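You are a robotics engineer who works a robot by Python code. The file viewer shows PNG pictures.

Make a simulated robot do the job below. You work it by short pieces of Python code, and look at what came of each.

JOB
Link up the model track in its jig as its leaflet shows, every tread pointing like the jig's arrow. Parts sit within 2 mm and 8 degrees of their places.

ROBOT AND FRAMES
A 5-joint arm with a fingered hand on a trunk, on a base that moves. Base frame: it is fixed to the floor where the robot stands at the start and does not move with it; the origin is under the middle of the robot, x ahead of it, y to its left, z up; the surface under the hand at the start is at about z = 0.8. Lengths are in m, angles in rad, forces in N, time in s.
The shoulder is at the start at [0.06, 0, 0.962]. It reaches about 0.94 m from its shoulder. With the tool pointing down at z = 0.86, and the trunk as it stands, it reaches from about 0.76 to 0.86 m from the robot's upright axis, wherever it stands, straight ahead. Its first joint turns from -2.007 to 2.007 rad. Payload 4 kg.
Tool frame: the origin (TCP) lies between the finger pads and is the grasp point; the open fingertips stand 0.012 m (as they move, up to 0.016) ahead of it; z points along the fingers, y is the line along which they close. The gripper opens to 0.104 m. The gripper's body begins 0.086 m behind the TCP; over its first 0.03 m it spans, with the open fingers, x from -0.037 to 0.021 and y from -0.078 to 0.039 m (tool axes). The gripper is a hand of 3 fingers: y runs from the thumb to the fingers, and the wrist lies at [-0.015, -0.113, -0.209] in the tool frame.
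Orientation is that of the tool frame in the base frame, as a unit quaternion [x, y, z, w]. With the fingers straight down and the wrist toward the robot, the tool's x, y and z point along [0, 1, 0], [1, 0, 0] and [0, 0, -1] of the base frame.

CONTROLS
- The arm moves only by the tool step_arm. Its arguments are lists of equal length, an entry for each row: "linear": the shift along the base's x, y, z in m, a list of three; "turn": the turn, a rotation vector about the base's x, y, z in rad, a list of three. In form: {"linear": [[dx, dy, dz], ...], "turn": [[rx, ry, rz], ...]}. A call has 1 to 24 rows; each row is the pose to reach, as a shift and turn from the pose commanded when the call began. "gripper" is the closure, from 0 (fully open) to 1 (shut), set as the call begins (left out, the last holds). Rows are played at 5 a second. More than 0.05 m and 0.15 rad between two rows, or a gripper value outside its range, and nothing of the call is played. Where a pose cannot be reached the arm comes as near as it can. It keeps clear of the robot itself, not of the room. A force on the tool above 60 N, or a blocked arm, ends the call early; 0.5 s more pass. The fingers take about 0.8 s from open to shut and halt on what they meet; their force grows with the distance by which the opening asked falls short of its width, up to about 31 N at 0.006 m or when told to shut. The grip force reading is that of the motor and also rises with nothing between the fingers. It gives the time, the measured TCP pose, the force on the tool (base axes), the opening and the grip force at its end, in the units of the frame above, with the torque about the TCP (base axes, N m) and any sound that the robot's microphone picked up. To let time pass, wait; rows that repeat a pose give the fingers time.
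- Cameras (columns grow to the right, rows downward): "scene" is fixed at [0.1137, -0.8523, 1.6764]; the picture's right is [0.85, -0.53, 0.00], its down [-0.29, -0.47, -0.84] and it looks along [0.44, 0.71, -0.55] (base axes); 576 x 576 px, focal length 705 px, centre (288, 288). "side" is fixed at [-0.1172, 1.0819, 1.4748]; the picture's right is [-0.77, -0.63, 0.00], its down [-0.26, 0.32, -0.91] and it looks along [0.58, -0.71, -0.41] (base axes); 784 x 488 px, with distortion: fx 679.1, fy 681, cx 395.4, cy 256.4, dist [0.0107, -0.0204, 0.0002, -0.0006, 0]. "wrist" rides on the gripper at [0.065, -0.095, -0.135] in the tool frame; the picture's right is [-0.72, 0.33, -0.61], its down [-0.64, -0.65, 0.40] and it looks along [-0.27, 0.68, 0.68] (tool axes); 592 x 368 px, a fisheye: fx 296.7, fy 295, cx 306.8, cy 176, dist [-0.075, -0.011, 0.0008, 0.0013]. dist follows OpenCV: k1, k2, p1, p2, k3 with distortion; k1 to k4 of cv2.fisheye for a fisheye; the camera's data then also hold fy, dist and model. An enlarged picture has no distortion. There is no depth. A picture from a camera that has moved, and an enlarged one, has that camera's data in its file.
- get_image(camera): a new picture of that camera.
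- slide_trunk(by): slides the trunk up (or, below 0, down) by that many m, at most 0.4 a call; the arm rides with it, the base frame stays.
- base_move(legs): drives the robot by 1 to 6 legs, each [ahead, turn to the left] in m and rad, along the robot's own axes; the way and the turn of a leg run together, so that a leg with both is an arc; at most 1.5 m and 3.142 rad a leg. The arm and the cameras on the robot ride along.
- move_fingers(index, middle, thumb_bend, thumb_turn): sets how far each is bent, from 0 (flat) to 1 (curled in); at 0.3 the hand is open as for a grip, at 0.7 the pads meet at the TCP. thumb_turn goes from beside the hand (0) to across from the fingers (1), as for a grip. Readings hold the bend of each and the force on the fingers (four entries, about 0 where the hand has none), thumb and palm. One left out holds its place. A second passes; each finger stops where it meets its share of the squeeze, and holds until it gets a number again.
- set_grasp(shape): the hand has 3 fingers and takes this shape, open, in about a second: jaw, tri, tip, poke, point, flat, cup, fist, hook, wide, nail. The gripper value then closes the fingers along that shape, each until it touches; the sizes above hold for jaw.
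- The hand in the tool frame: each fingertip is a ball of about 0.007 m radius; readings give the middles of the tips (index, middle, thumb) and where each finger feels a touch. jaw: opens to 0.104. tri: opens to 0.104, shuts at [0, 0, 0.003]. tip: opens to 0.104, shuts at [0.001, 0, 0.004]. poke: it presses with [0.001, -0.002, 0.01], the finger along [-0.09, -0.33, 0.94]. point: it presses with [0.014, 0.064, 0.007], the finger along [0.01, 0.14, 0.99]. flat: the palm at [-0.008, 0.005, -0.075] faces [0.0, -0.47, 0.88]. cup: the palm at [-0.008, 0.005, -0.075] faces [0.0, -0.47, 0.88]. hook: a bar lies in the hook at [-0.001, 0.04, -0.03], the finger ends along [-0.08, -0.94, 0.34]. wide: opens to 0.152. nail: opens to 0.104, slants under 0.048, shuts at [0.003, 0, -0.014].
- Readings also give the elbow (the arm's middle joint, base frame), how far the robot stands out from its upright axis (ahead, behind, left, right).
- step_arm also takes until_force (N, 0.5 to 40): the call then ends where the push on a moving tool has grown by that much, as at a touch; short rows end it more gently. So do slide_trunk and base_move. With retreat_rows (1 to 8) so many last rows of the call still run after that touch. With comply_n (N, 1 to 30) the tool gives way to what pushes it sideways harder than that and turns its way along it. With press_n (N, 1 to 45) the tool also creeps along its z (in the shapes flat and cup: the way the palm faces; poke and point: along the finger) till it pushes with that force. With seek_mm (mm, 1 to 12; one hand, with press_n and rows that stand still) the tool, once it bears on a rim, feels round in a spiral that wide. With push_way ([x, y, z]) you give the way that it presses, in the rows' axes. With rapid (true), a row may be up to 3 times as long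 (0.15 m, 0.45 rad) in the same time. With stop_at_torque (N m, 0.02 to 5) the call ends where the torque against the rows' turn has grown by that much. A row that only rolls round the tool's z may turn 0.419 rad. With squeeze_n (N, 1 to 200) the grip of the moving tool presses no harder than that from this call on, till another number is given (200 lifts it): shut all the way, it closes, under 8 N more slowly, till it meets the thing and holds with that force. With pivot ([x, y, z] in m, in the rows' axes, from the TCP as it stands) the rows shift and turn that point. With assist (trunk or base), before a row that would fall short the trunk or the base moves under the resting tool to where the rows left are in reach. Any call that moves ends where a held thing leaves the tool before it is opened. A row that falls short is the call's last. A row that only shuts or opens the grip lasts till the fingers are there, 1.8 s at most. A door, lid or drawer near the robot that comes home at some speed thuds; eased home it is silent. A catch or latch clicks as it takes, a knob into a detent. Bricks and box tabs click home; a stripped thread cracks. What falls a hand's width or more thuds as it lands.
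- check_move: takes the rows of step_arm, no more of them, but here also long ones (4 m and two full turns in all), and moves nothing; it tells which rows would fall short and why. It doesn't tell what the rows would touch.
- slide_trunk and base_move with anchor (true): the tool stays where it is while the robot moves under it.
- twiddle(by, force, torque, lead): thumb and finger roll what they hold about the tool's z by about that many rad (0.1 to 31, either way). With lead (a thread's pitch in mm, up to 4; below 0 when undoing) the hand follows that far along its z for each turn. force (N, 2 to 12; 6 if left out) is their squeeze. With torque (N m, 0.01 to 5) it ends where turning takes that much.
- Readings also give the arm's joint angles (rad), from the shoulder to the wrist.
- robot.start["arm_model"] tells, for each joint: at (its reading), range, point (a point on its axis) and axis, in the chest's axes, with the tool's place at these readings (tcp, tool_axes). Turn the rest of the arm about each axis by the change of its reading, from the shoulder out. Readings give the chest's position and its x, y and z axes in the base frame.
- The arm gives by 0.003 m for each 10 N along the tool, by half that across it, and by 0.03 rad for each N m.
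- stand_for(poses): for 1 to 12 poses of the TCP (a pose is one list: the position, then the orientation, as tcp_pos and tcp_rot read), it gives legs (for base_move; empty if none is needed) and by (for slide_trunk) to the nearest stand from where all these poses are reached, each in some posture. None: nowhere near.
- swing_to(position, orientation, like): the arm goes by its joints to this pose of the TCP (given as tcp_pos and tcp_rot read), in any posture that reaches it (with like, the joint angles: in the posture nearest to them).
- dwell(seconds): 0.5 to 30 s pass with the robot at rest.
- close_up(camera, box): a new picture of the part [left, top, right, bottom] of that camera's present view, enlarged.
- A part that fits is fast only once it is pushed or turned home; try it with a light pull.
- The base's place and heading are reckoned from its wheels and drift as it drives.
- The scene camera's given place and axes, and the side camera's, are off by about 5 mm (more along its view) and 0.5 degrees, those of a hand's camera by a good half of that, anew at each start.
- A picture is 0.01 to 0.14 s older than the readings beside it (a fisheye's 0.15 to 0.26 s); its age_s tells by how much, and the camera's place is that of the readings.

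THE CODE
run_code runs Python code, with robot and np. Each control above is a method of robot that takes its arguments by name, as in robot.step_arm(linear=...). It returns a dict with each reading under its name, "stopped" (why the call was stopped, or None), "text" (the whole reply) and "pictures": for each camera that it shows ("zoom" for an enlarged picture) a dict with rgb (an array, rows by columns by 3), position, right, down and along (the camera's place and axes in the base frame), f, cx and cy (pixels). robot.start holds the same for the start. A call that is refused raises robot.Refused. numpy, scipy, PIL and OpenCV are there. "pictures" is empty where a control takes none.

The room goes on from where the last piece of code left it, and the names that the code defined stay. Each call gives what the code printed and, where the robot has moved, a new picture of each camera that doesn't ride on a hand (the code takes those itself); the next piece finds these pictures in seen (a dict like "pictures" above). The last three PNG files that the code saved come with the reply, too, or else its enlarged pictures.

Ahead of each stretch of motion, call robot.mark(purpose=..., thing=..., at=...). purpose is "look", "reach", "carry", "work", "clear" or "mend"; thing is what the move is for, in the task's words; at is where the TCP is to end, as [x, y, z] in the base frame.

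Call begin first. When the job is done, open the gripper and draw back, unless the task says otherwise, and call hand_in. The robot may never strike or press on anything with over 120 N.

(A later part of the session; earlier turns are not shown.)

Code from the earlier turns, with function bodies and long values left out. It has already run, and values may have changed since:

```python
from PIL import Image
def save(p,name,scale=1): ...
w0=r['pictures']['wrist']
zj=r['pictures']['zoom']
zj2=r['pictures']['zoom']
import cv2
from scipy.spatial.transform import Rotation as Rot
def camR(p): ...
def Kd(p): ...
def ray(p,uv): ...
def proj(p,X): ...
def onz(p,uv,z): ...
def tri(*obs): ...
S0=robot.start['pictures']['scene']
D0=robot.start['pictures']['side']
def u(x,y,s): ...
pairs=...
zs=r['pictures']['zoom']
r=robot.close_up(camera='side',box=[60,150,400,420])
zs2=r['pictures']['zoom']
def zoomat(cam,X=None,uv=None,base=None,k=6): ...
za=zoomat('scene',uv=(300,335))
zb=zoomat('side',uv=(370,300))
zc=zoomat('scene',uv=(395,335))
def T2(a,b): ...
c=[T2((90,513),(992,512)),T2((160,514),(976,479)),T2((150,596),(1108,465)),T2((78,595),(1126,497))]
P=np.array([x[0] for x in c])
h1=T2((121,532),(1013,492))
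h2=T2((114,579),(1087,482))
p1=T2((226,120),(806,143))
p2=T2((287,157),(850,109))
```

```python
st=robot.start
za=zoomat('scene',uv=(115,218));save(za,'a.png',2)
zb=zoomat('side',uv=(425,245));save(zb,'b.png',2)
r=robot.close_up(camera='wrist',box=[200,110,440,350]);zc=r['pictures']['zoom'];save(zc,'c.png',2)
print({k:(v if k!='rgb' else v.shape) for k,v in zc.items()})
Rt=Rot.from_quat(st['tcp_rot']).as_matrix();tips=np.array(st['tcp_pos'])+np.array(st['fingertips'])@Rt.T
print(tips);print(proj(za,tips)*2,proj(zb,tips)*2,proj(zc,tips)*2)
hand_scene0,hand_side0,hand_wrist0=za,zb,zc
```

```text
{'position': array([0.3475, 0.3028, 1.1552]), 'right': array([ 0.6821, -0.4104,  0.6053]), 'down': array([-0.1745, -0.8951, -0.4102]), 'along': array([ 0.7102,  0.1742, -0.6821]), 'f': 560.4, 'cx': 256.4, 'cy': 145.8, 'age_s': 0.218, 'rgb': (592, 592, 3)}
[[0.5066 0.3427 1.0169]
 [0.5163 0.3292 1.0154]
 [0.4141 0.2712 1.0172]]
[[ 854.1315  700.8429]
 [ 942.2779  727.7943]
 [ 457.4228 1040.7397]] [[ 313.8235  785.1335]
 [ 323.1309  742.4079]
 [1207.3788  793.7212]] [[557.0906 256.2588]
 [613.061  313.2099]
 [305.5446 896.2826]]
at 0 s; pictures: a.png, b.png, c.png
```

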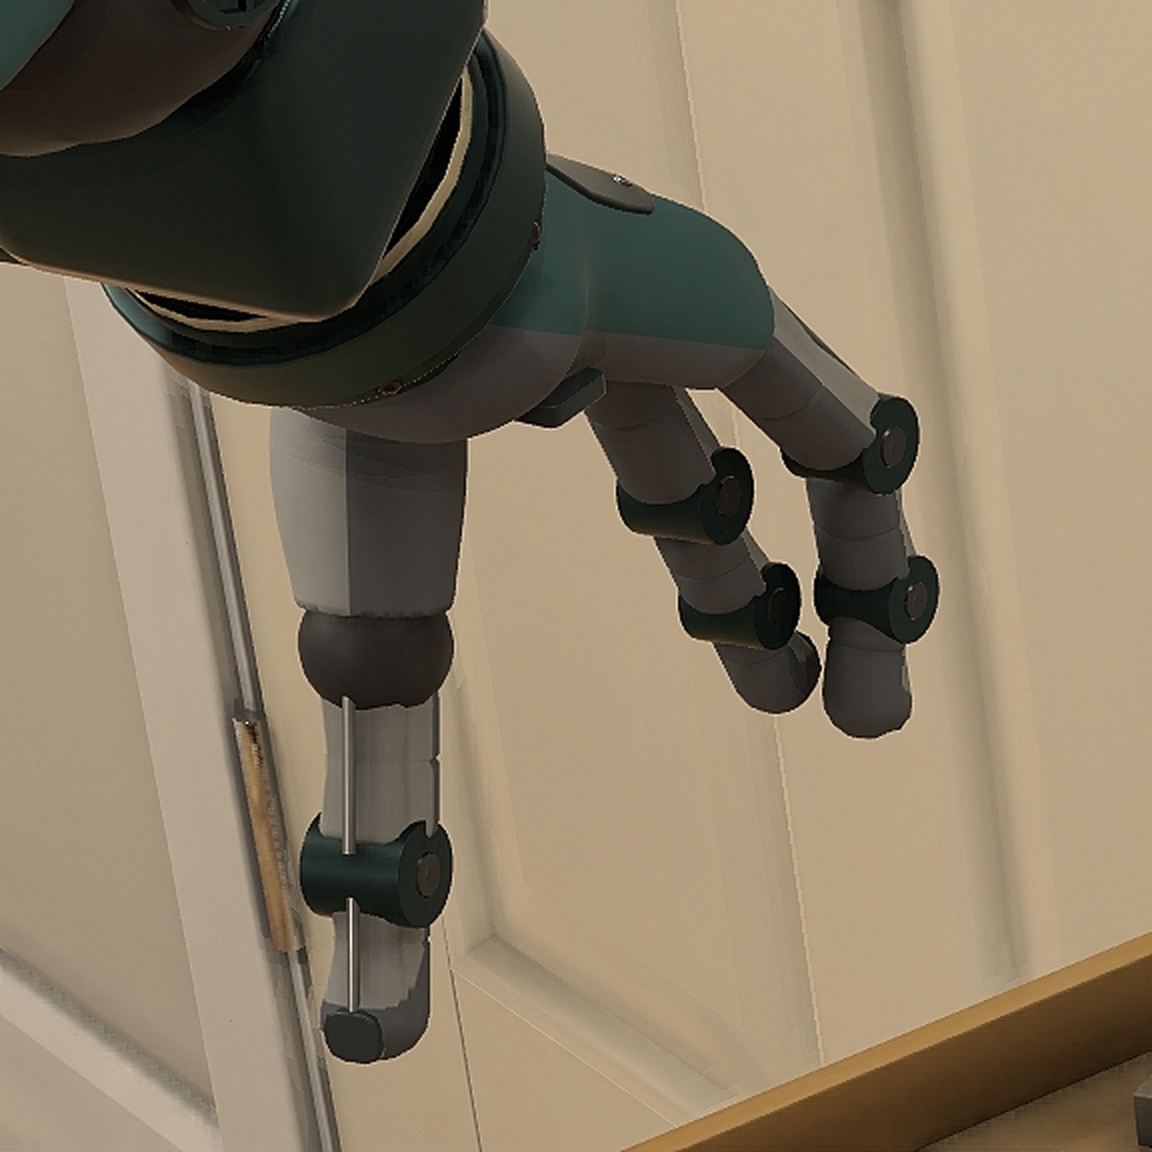

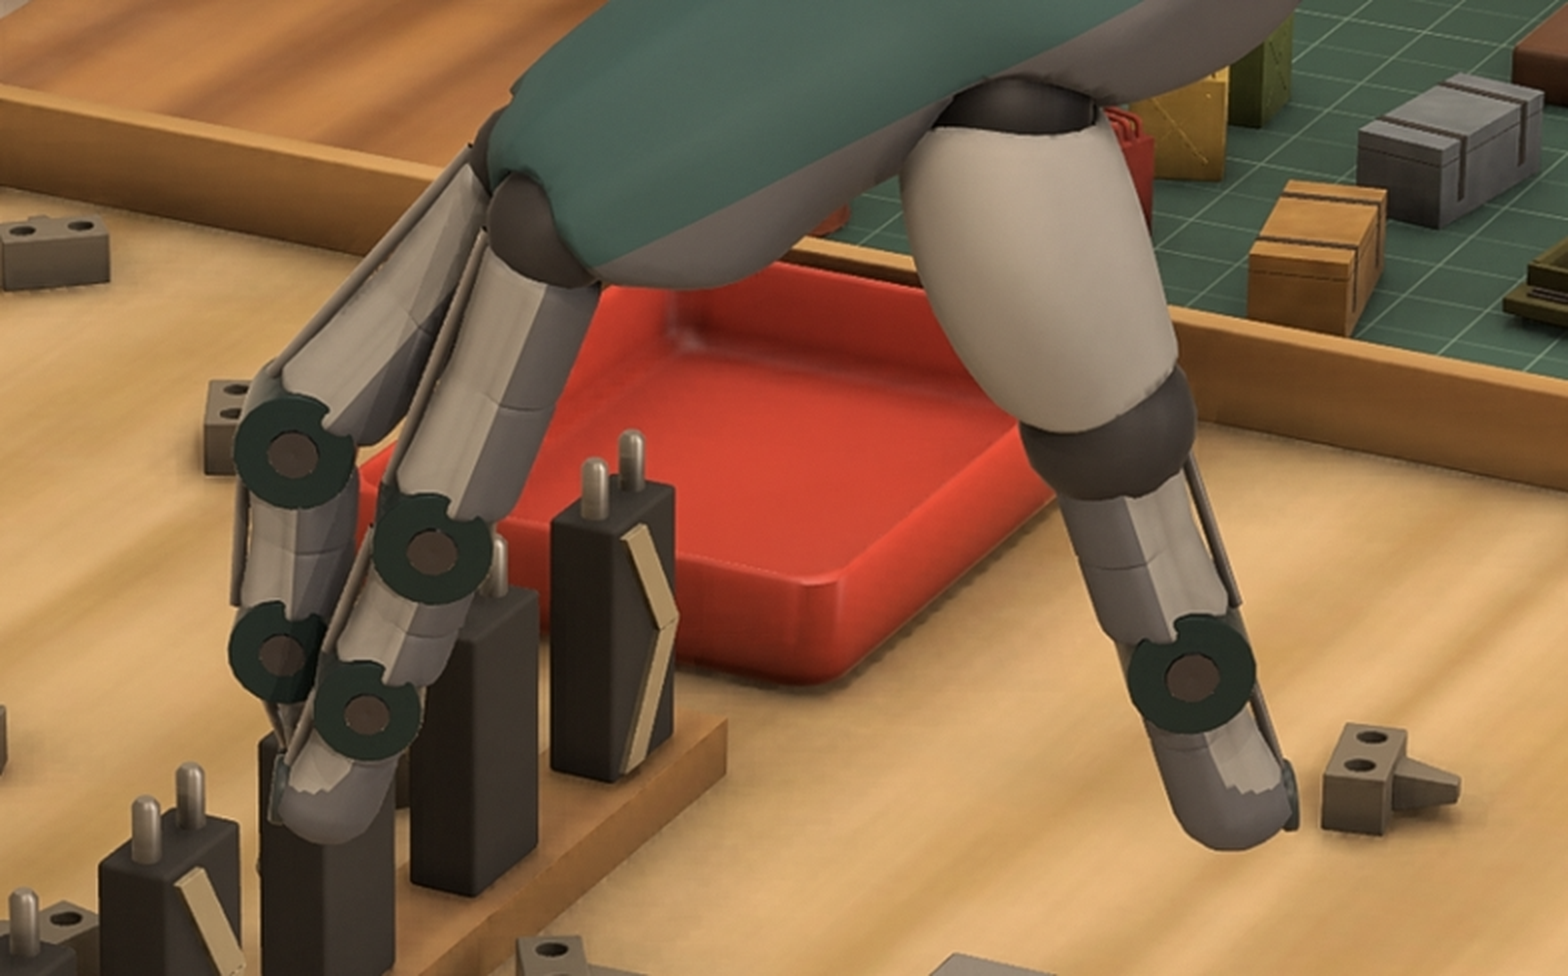

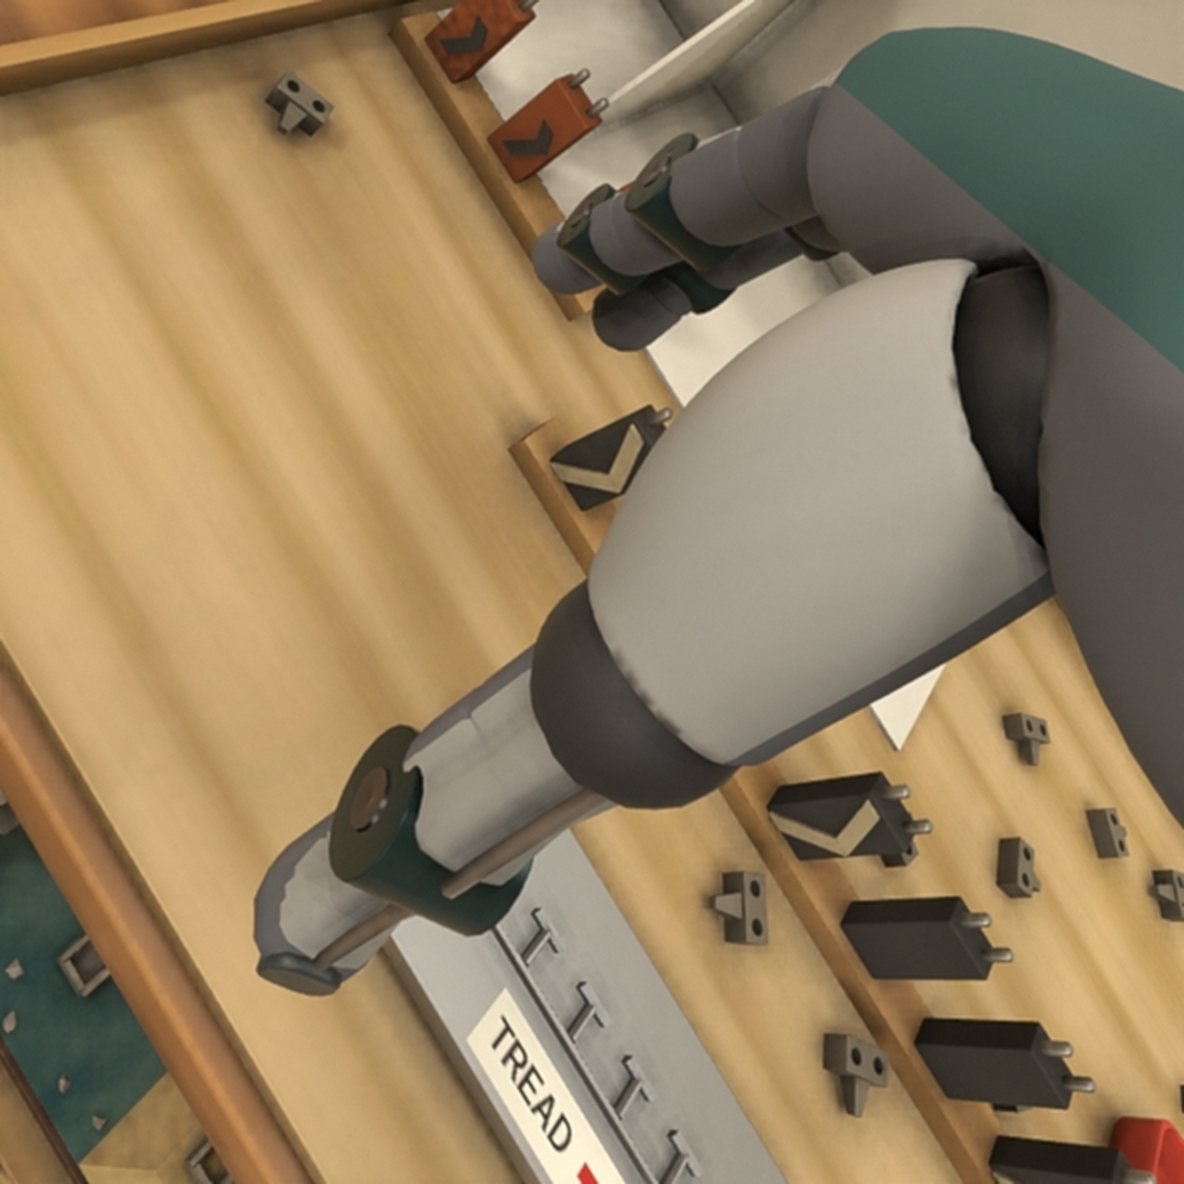

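```python
guess={'A':(167,263),'B':(260,335),'C':(289,351),'D':(310,413),'E':(343,353),'F':(312,324),'G':(359,328),'H':(372,309),'I':(405,321),'J':(430,329),'K':(428,359),'L':(486,355)}
def crop(p,X,half=48,scale=3):
    c=proj(p,X)[0];x0=int(round(c[0]))-half;y0=int(round(c[1]))-half
    im=Image.fromarray(p['rgb']).crop((x0,y0,x0+2*half,y0+2*half)).resize((2*half*scale,)*2,Image.BICUBIC)
    return im,(x0,y0)
CZ={}
m1=Image.new('RGB',(4*384,3*384));m2=Image.new('RGB',(4*384,3*384))
for i,(k,uv) in enumerate(guess.items()):
    X=onz(S0,uv,0.823)
    a=zoomat('scene',X);b=zoomat('side',X)
    ia,oa=crop(a,X,64,3);ib,ob=crop(b,X,64,3)
    CZ[k]=dict(X=X,a=a,b=b,oa=oa,ob=ob)
    m1.paste(ia,((i%4)*384,(i//4)*384));m2.paste(ib,((i%4)*384,(i//4)*384))
    print(k,X)
m1.save('a.png');m2.save('b.png')
```

```text
A [0.616  0.4984 0.823 ]
B [0.662  0.1415 0.823 ]
C [0.6843 0.067  0.823 ]
D [ 0.624  -0.0997  0.823 ]
E [0.77   0.0067 0.823 ]
F [0.7714 0.1179 0.823 ]
G [0.8451 0.0561 0.823 ]
H [0.9089 0.0961 0.823 ]
I [0.9404 0.0258 0.823 ]
J [ 0.9658 -0.0225  0.823 ]
K [ 0.8979 -0.094   0.823 ]
L [ 1.0014 -0.1436  0.823 ]
at 0 s; pictures: a.png, b.png
```

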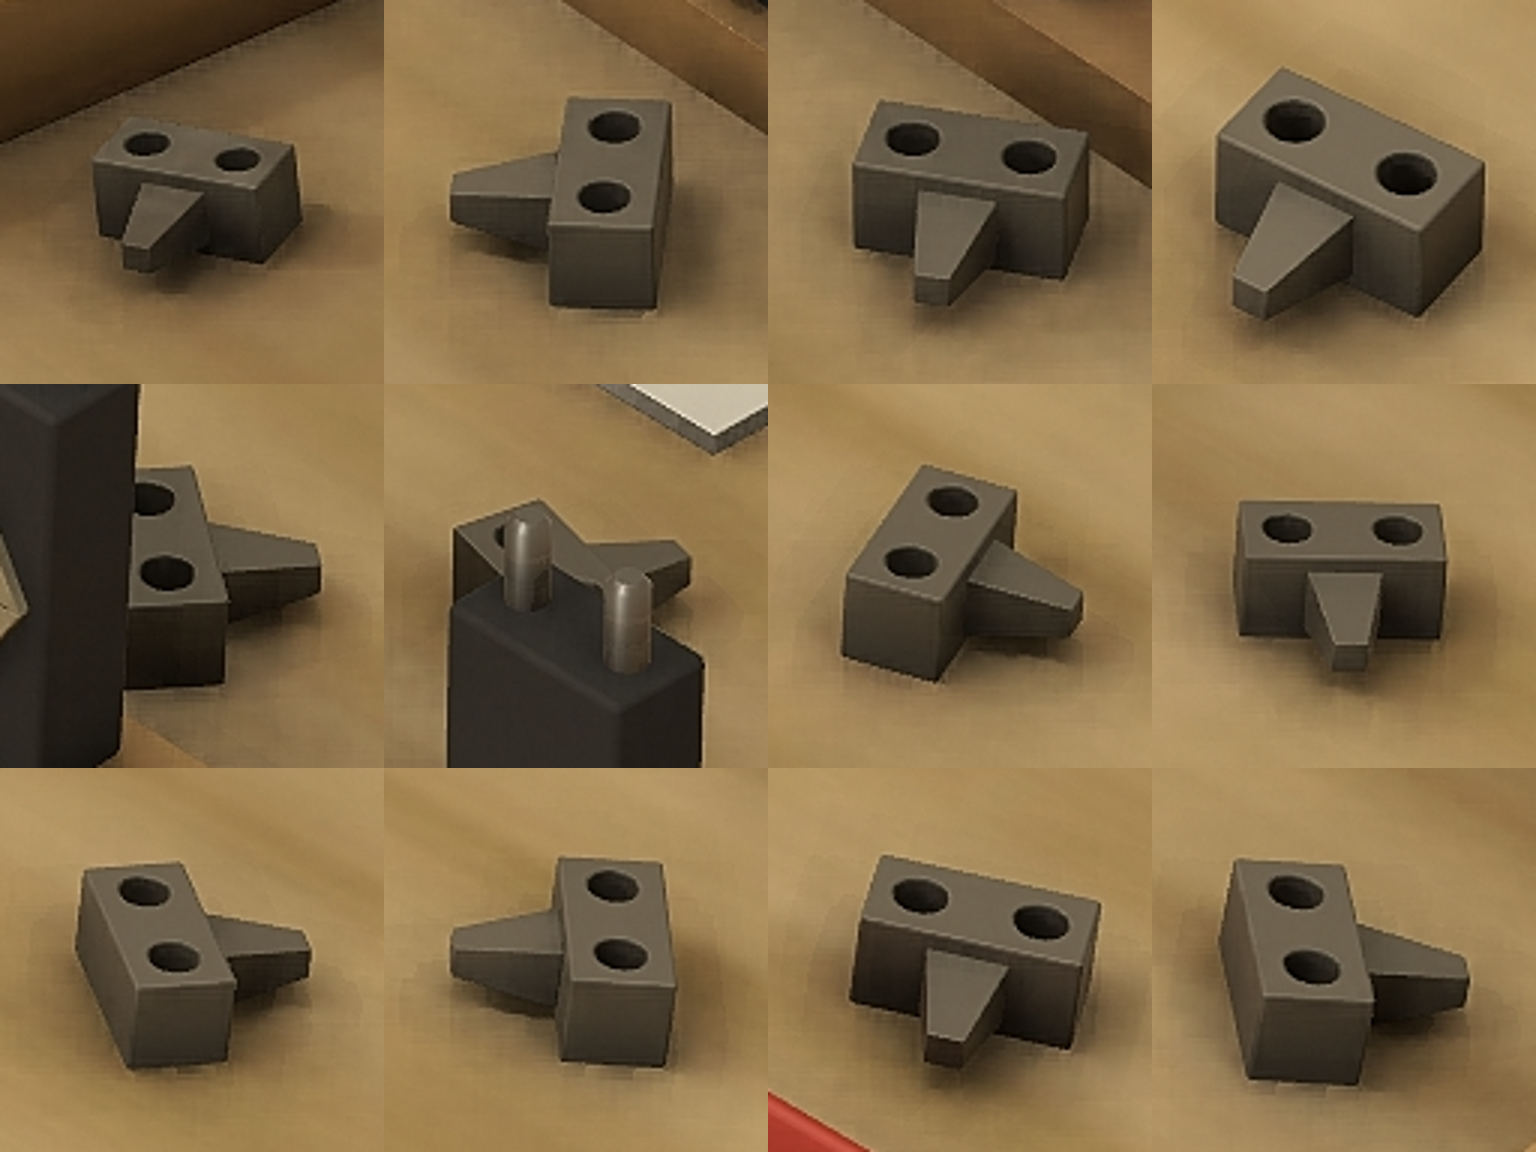

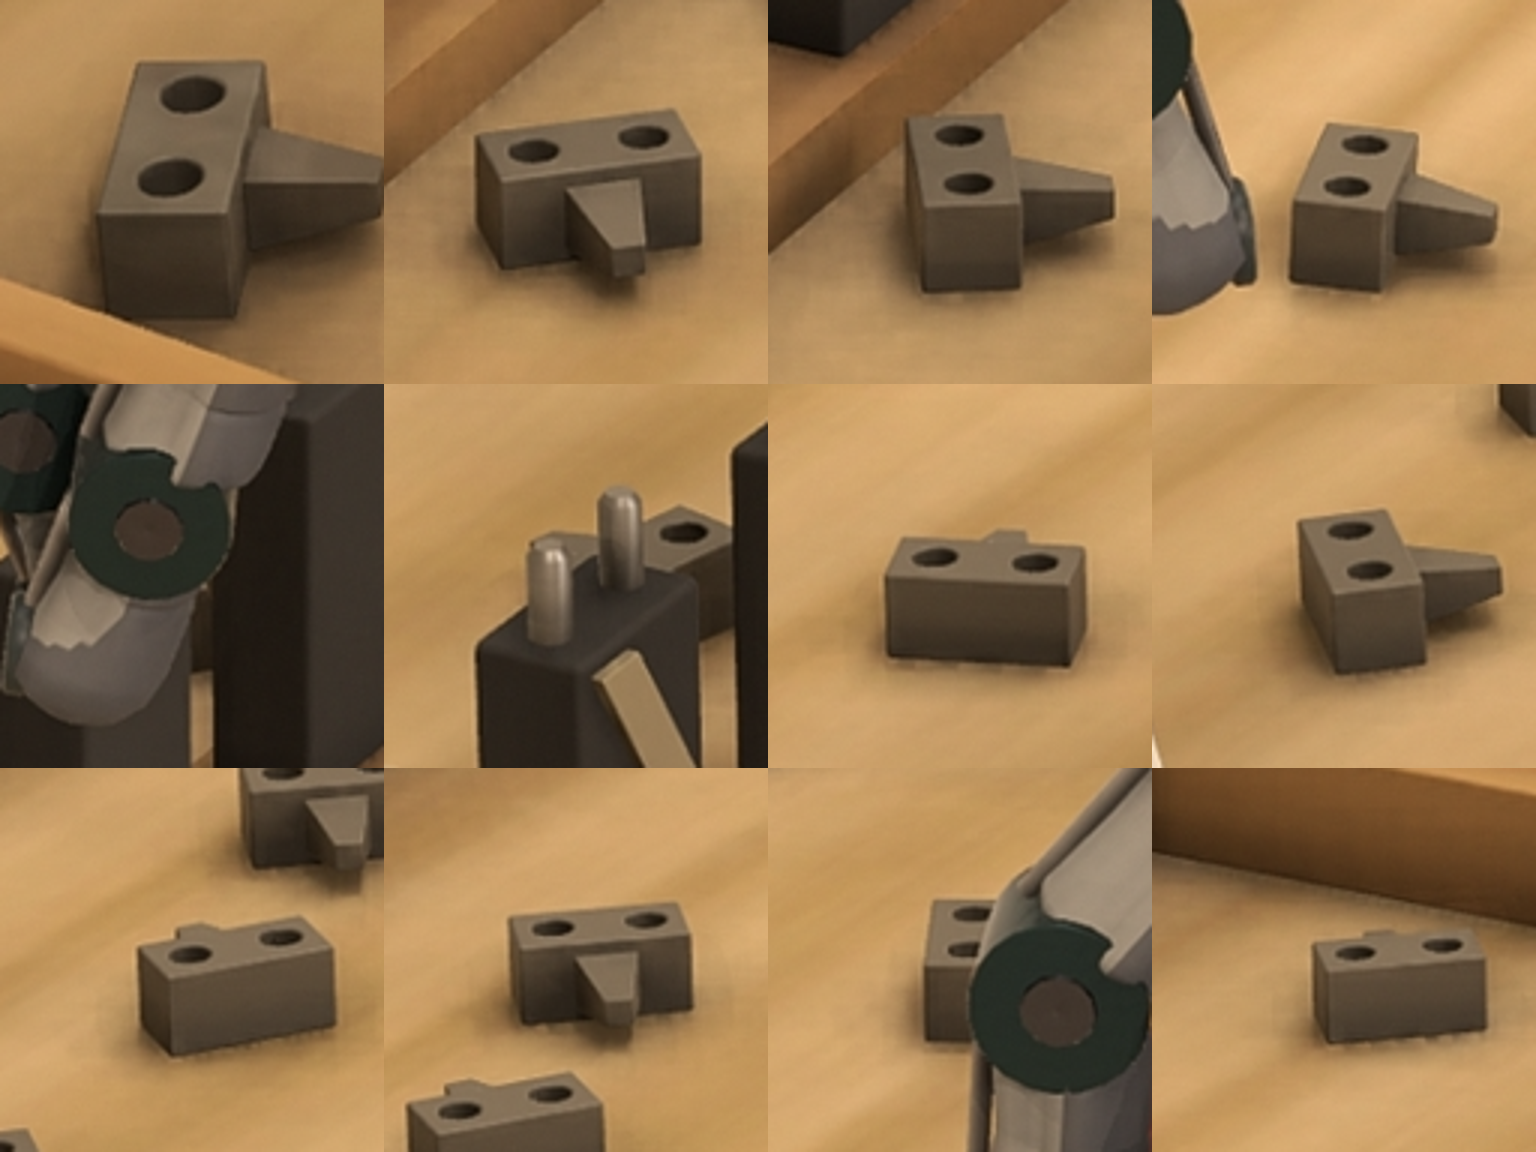

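```python
# hole centres in the mosaics (scene), then horn tip
hs={'A':((147,143),(237,160),(140,248)),'B':((614,126),(603,197),(453,185)),'C':((912,138),(1029,156),(932,278)),'D':((1294,120),(1406,174),(1250,285)),
'E':((148,498),(166,573),(320,552)),'G':((952,501),(910,562),(1077,597)),'H':((1286,528),(1397,530),(1350,645)),
'I':((143,891),(173,957),(308,940)),'J':((612,886),(620,954),(452,937)),'K':((920,895),(1041,922),(944,1040)),'L':((1295,891),(1311,967),(1466,970))}
hd={'A':((170,177),(192,94)),'B':((533,150),(643,136)),'C':((968,183),(958,134)),'D':((1346,186),(1364,144)),'G':((934,557),(1035,562)),'H':((1369,570),(1350,529)),
'I':((189,954),(280,937)),'J':((552,928),(645,919)),'L':((1355,953),(1441,945))}
keys=list(guess)
def mos(k,xy,o):
    i=keys.index(k);return (o[0]+(xy[0]-(i%4)*384+.5)/3-.5,o[1]+(xy[1]-(i//4)*384+.5)/3-.5)
ang_desk=np.arctan2(0.5917-0.556,0.2165-0.0375);U=np.array([np.cos(ang_desk),np.sin(ang_desk),0]);V=np.array([-U[1],U[0],0]);print(np.degrees(ang_desk))
for k in hs:
    c=CZ[k];P=[onz(c['a'],mos(k,x,c['oa']),z) for x,z in zip(hs[k],(0.8282,0.8282,0.824))]
    m=(P[0]+P[1])/2;d=P[1]-P[0];n=np.array([-d[1],d[0],0]);n*=np.sign(n@(P[2]-m))
    yaw=np.degrees(np.arctan2(n[1],n[0])-ang_desk)
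    s=''
    if k in hd:
        t=[tri((c['a'],mos(k,hs[k][j],c['oa'])),(c['b'],mos(k,hd[k][j],c['ob']))) for j in (0,1)]
        s=str([(x[0],x[1][0]) for x in t])
    print(k,'u,v',round(m@U,3),round(m@V,3),'pitch',round(np.linalg.norm(d),4),'horn',round((yaw+180)%360-180),s)
print('jig',np.array([0.574,0.127,0])@U,np.array([0.574,0.127,0])@V)
print('desk front',[ (onz(S0,p,0.817)@U,onz(S0,p,0.817)@V) for p in [(200,378),(345,497),(80,294)]])
print('desk front2',[ (onz(D0,p,0.80)@U,onz(D0,p,0.80)@V) for p in [(357,470),(537,258),(85,368)]])
# arm model
AM=robot.start['arm_model'];JI=[0,1,3,5,6]
q0=np.array(AM['at']);PT=np.array(AM['point']);AX=np.array(AM['axis']);T0=np.array(AM['tcp']);R0=np.array(AM['tool_axes']).T
def fk(q,full=False):
    R=np.eye(3);t=np.zeros(3);pts=[]
    for j in JI:
        pts.append(R@PT[j]+t)
        Rj=Rot.from_rotvec(AX[j]/np.linalg.norm(AX[j])*(q[j]-q0[j])).as_matrix()
        t=t+R@(PT[j]-Rj@PT[j]);R=R@Rj
    return (R@T0+t,R@R0,pts) if full else (R@T0+t,R@R0)
A_ROLL=R0.T@AX[6];A_ROLL/=np.linalg.norm(A_ROLL);print('roll axis in tool',A_ROLL,'wrist in tool',R0.T@(PT[5]-T0),R0.T@(PT[6]-T0))
print('upper',np.linalg.norm(PT[3]-PT[1]),'fore',np.linalg.norm(PT[5]-PT[3]))
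print(fk(np.zeros(7),True))
```

```text
11.279151462952766
A u,v 0.703 0.37 pitch 0.013 horn -152 [(array([0.6124, 0.5035, 0.8291]), 0.0), (array([0.6207, 0.4936, 0.829 ]), 0.0)]
B u,v 0.679 0.006 pitch 0.0132 horn 133 [(array([0.6675, 0.1434, 0.8281]), 0.0008), (array([0.66  , 0.1329, 0.828 ]), 0.0007)]
C u,v 0.686 -0.068 pitch 0.013 horn -147 [(array([0.6803, 0.0716, 0.8281]), 0.001), (array([0.6893, 0.0622, 0.8281]), 0.001)]
D u,v 0.593 -0.219 pitch 0.013 horn -168 [(array([ 0.621 , -0.0937,  0.8279]), 0.0012), (array([ 0.6262, -0.1056,  0.8278]), 0.0012)]
E u,v 0.754 -0.141 pitch 0.013 horn -38 
G u,v 0.838 -0.107 pitch 0.013 horn -69 [(array([0.8464, 0.0611, 0.8285]), 0.0014), (array([0.8354, 0.0542, 0.8285]), 0.0014)]
H u,v 0.911 -0.081 pitch 0.013 horn -135 [(array([0.9018, 0.0999, 0.8287]), 0.0015), (array([0.9125, 0.0926, 0.8288]), 0.0016)]
I u,v 0.924 -0.156 pitch 0.013 horn -36 [(array([0.9365, 0.0319, 0.8287]), 0.0017), (array([0.9312, 0.0201, 0.8286]), 0.0017)]
J u,v 0.946 -0.213 pitch 0.013 horn 131 [(array([ 0.9702, -0.0211,  0.8288]), 0.0019), (array([ 0.9624, -0.0313,  0.8288]), 0.0018)]
K u,v 0.865 -0.267 pitch 0.0129 horn -154 
L u,v 0.949 -0.334 pitch 0.0131 horn -49 [(array([ 0.9964, -0.1386,  0.8288]), 0.0021), (array([ 0.9887, -0.1488,  0.8288]), 0.002)]
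jig 0.5877535452633209 0.012278844831549715
desk front [(np.float64(0.5128032388539219), np.float64(-0.008569329608469012)), (np.float64(0.5063840582028953), np.float64(-0.38400209846937117)), (np.float64(0.49092523941689), np.float64(0.3981359434379068))]
desk front2 [(np.float64(0.5016788023740073), np.float64(0.4385065574730702)), (np.float64(0.4953232100144281), np.float64(-0.39357912484142393)), (np.float64(1.0612991683749888), np.float64(0.44168926104503))]
roll axis in tool [-0.      0.6018  0.7987] wrist in tool [-0.0151 -0.1135 -0.2092] [-0.0151 -0.0713 -0.1533]
upper 0.3413921645263699 fore 0.356600911384141
(array([0.0952, 0.0149, 0.9295]), array([[ 0.0001, -0.7987,  0.6017],
       [ 1.0001, -0.    , -0.0001],
       [ 0.0001,  0.6017,  0.7987]]), [array([ 0.06  , -0.0001, -0.0999]), array([ 0.06  , -0.0001,  0.0001]), array([ 0.0973, -0.0002,  0.3394]), array([ 0.0599, -0.0002,  0.6941]), array([ 0.0599, -0.0002,  0.7641])])
at 0 s; pictures: none, as the robot has not moved
```

```python
r=robot.close_up(camera='side',box=[500,250,784,488]);za=r['pictures']['zoom']
from PIL import ImageDraw
def draw(p,polys,scale=2,name=None,colors=('red','lime','cyan','yellow','magenta','blue')):
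    im=Image.fromarray(p['rgb']).resize((int(p['rgb'].shape[1]*scale),int(p['rgb'].shape[0]*scale)),Image.BICUBIC);d=ImageDraw.Draw(im)
    for i,P in enumerate(polys):
        q=(proj(p,P)+.5)*scale-.5
        if len(q)==1: d.ellipse([q[0,0]-3,q[0,1]-3,q[0,0]+3,q[0,1]+3],outline=colors[i%len(colors)])
        else: d.line([tuple(x) for x in q],fill=colors[i%len(colors)],width=1)
    if name: im.save(name)
    return im
def rect(x0,x1,y0,y1,z):
    P=np.array([[x0,y0,z],[x1,y0,z],[x1,y1,z],[x0,y1,z],[x0,y0,z]]);return np.concatenate([np.linspace(P[i],P[i+1],12) for i in range(4)])
draw(za,[rect(-.286,.286,-.326,.326,0.0),rect(-.286,.286,-.326,.326,0.15),rect(-.286,.286,-.326,.326,0.3)],2,'a.png')
draw(w0,[rect(-.286,.286,-.326,.326,0.0),rect(-.286,.286,-.326,.326,0.15),rect(-.286,.286,-.326,.326,0.3)],2,'b.png')
draw(S0,[rect(-.286,.286,-.326,.326,0.0),rect(-.286,.286,-.326,.326,0.15),rect(-.286,.286,-.326,.326,0.3)],2,'c.png')
```

```text
at 0 s; pictures: a.png, b.png, c.png
```

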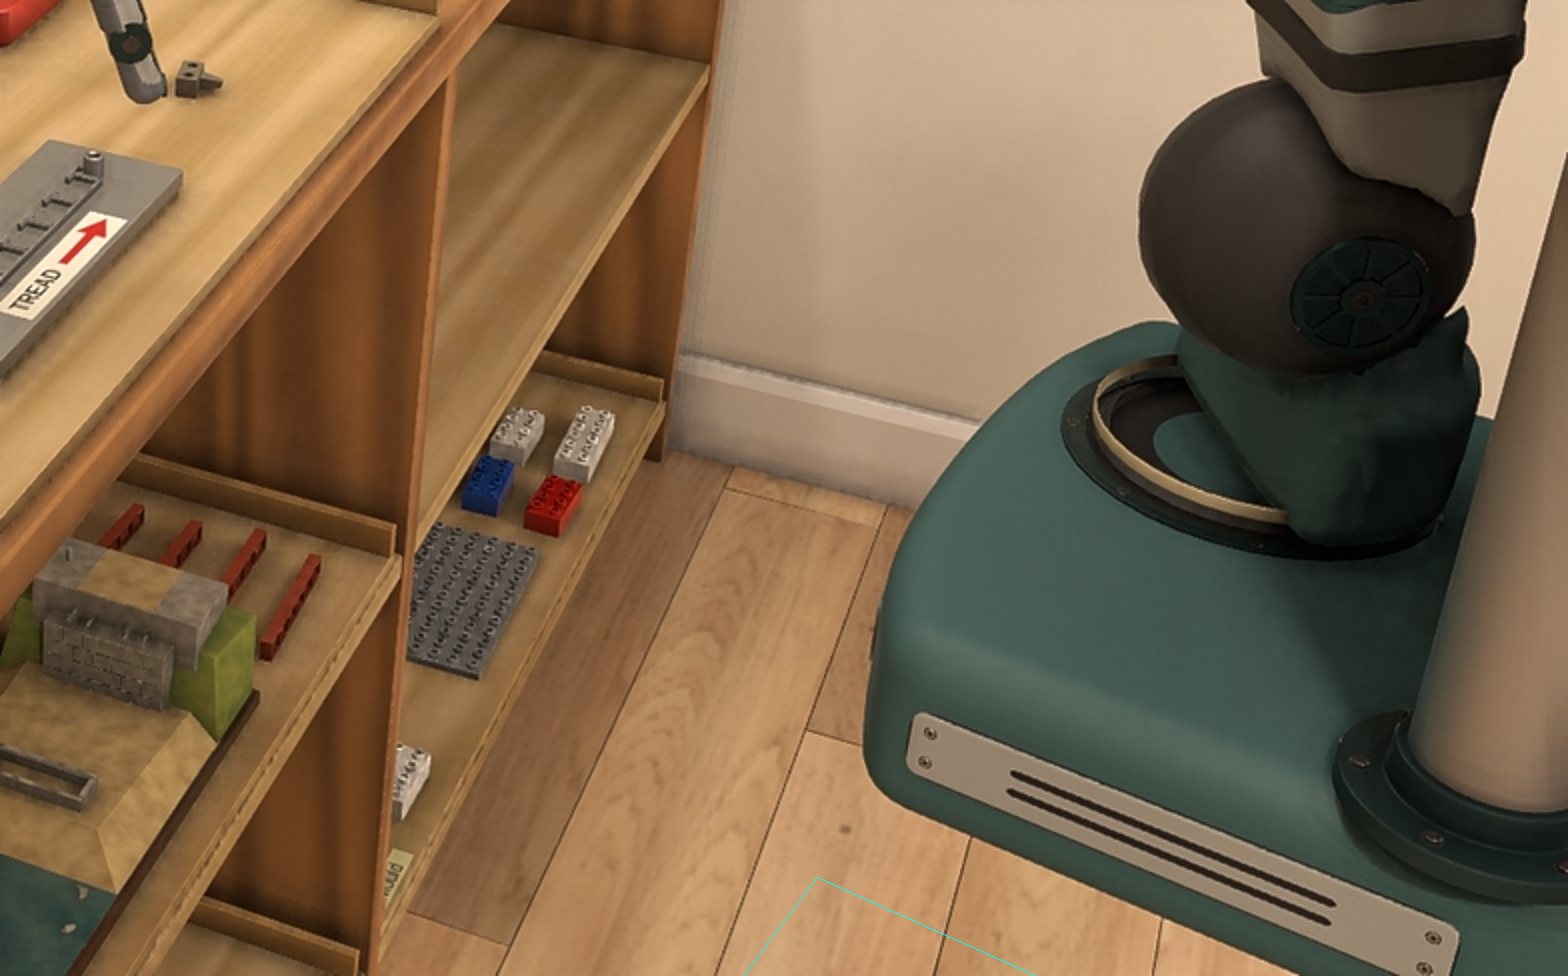

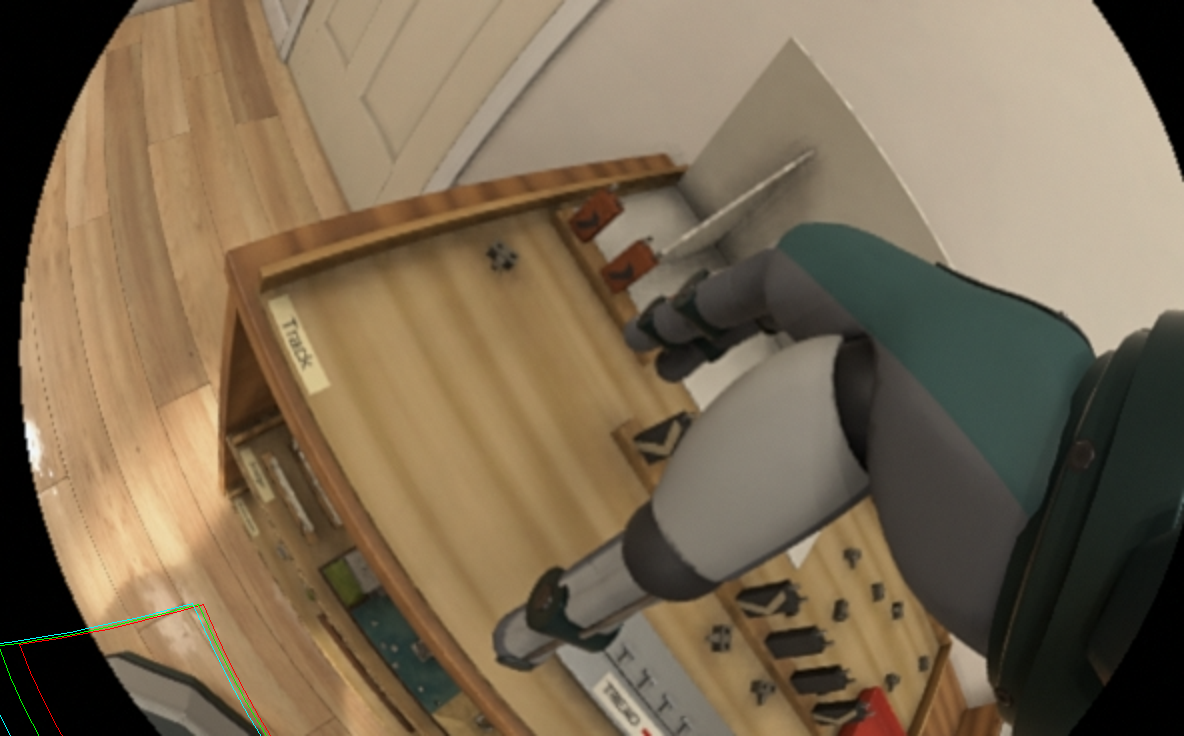

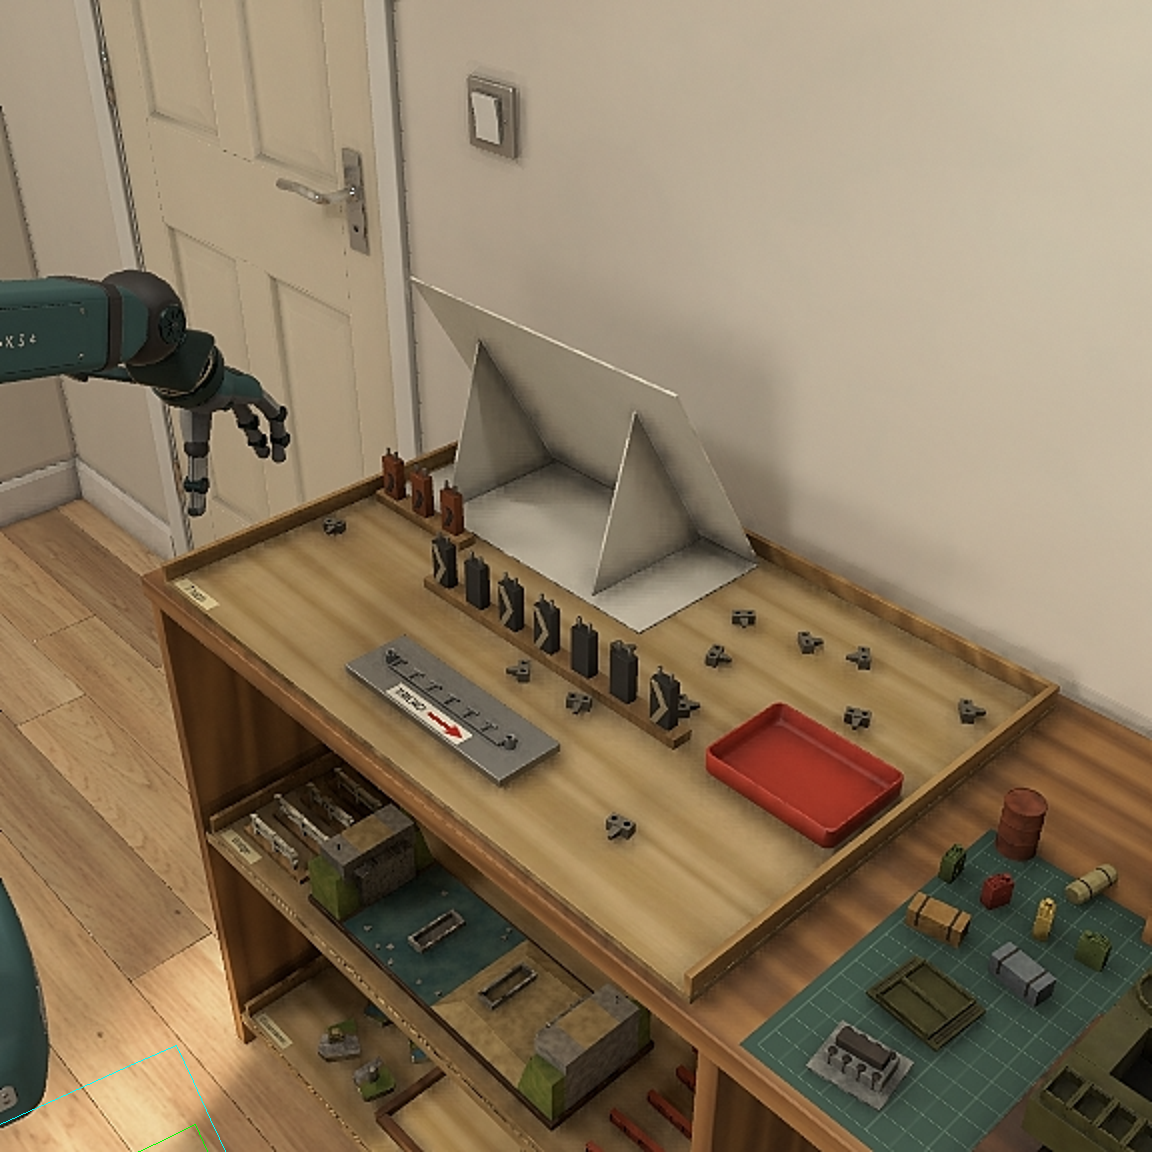

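```python
r=robot.close_up(camera='wrist',box=[40,200,260,368]);za=r['pictures']['zoom']
def uvz(u_,v_,z): return u_*U+v_*V+np.array([0,0,z])
def lineuv(a,b,n=20): return np.linspace(uvz(*a),uvz(*b),n)
circ=lambda r,z:np.array([[r*np.cos(t),r*np.sin(t),z] for t in np.linspace(-.3,1.6,40)])
draw(za,[rect(-.286,.286,-.326,.326,0.15),circ(.286,.25),circ(.326,.25),lineuv((.495,-.1,0),(.495,.44,0)),lineuv((.495,-.1,.8),(.495,.44,.8))],2,'a.png')
draw(S0,[lineuv((.495,-.6,0),(.495,.44,0)),lineuv((.495,-.6,.8),(.495,.44,.8)),lineuv((.495,.43,0),(.495,.43,.8)),lineuv((1.07,-.6,.8),(1.07,.44,.8))],2,'b.png')
sw=tri((S0,(240,56)),(D0,(5,160)));print(sw,sw[0]@U,sw[0]@V)
for p in [(243/2,1042/2)]: X=onz(S0,p,0);print(X@U,X@V)
for nm,a,b in [('topL',(134,98),(424,229)),('topR',(831,407),(837,44)),('nearR',(733,1027),(896,365)),('ribR',(893,777),(646,356)),('ribL',(513,576),(413,496)),('ribRfoot',(609,931),(825,403)),('ribRtop',(719,450),(745,143))]:
    X,e=tri((zs,u(*a,2)),(zs2,u(*b,1.5)));print(nm,round(X@U,4),round(X@V,4),round(X[2],4),e)
X=onz(zs,u(1042,852,2),0.821);print('farR',X@U,X@V)
```

```text
(array([0.9331, 0.6984, 1.2025]), [0.0065, 0.0065]) 1.0516518029383344 0.5024158414418497
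0.5047801480804265 0.4469215672559519
topL 0.8548 0.3949 1.0792 [0.001, 0.001]
topR 0.8555 -0.0234 1.0774 [0.002, 0.002]
nearR 0.8133 -0.0235 0.819 [0.0015, 0.0015]
ribR 0.9967 0.0596 0.8213 [0.0021, 0.0021]
ribL 0.9977 0.3098 0.8224 [0.0021, 0.0021]
ribRfoot 0.8243 0.0595 0.8201 [0.0007, 0.0007]
ribRtop 0.8829 0.0602 1.0206 [0.0015, 0.0015]
farR 1.0019263451189069 -0.023486399076675348
at 0 s; pictures: a.png, b.png
```

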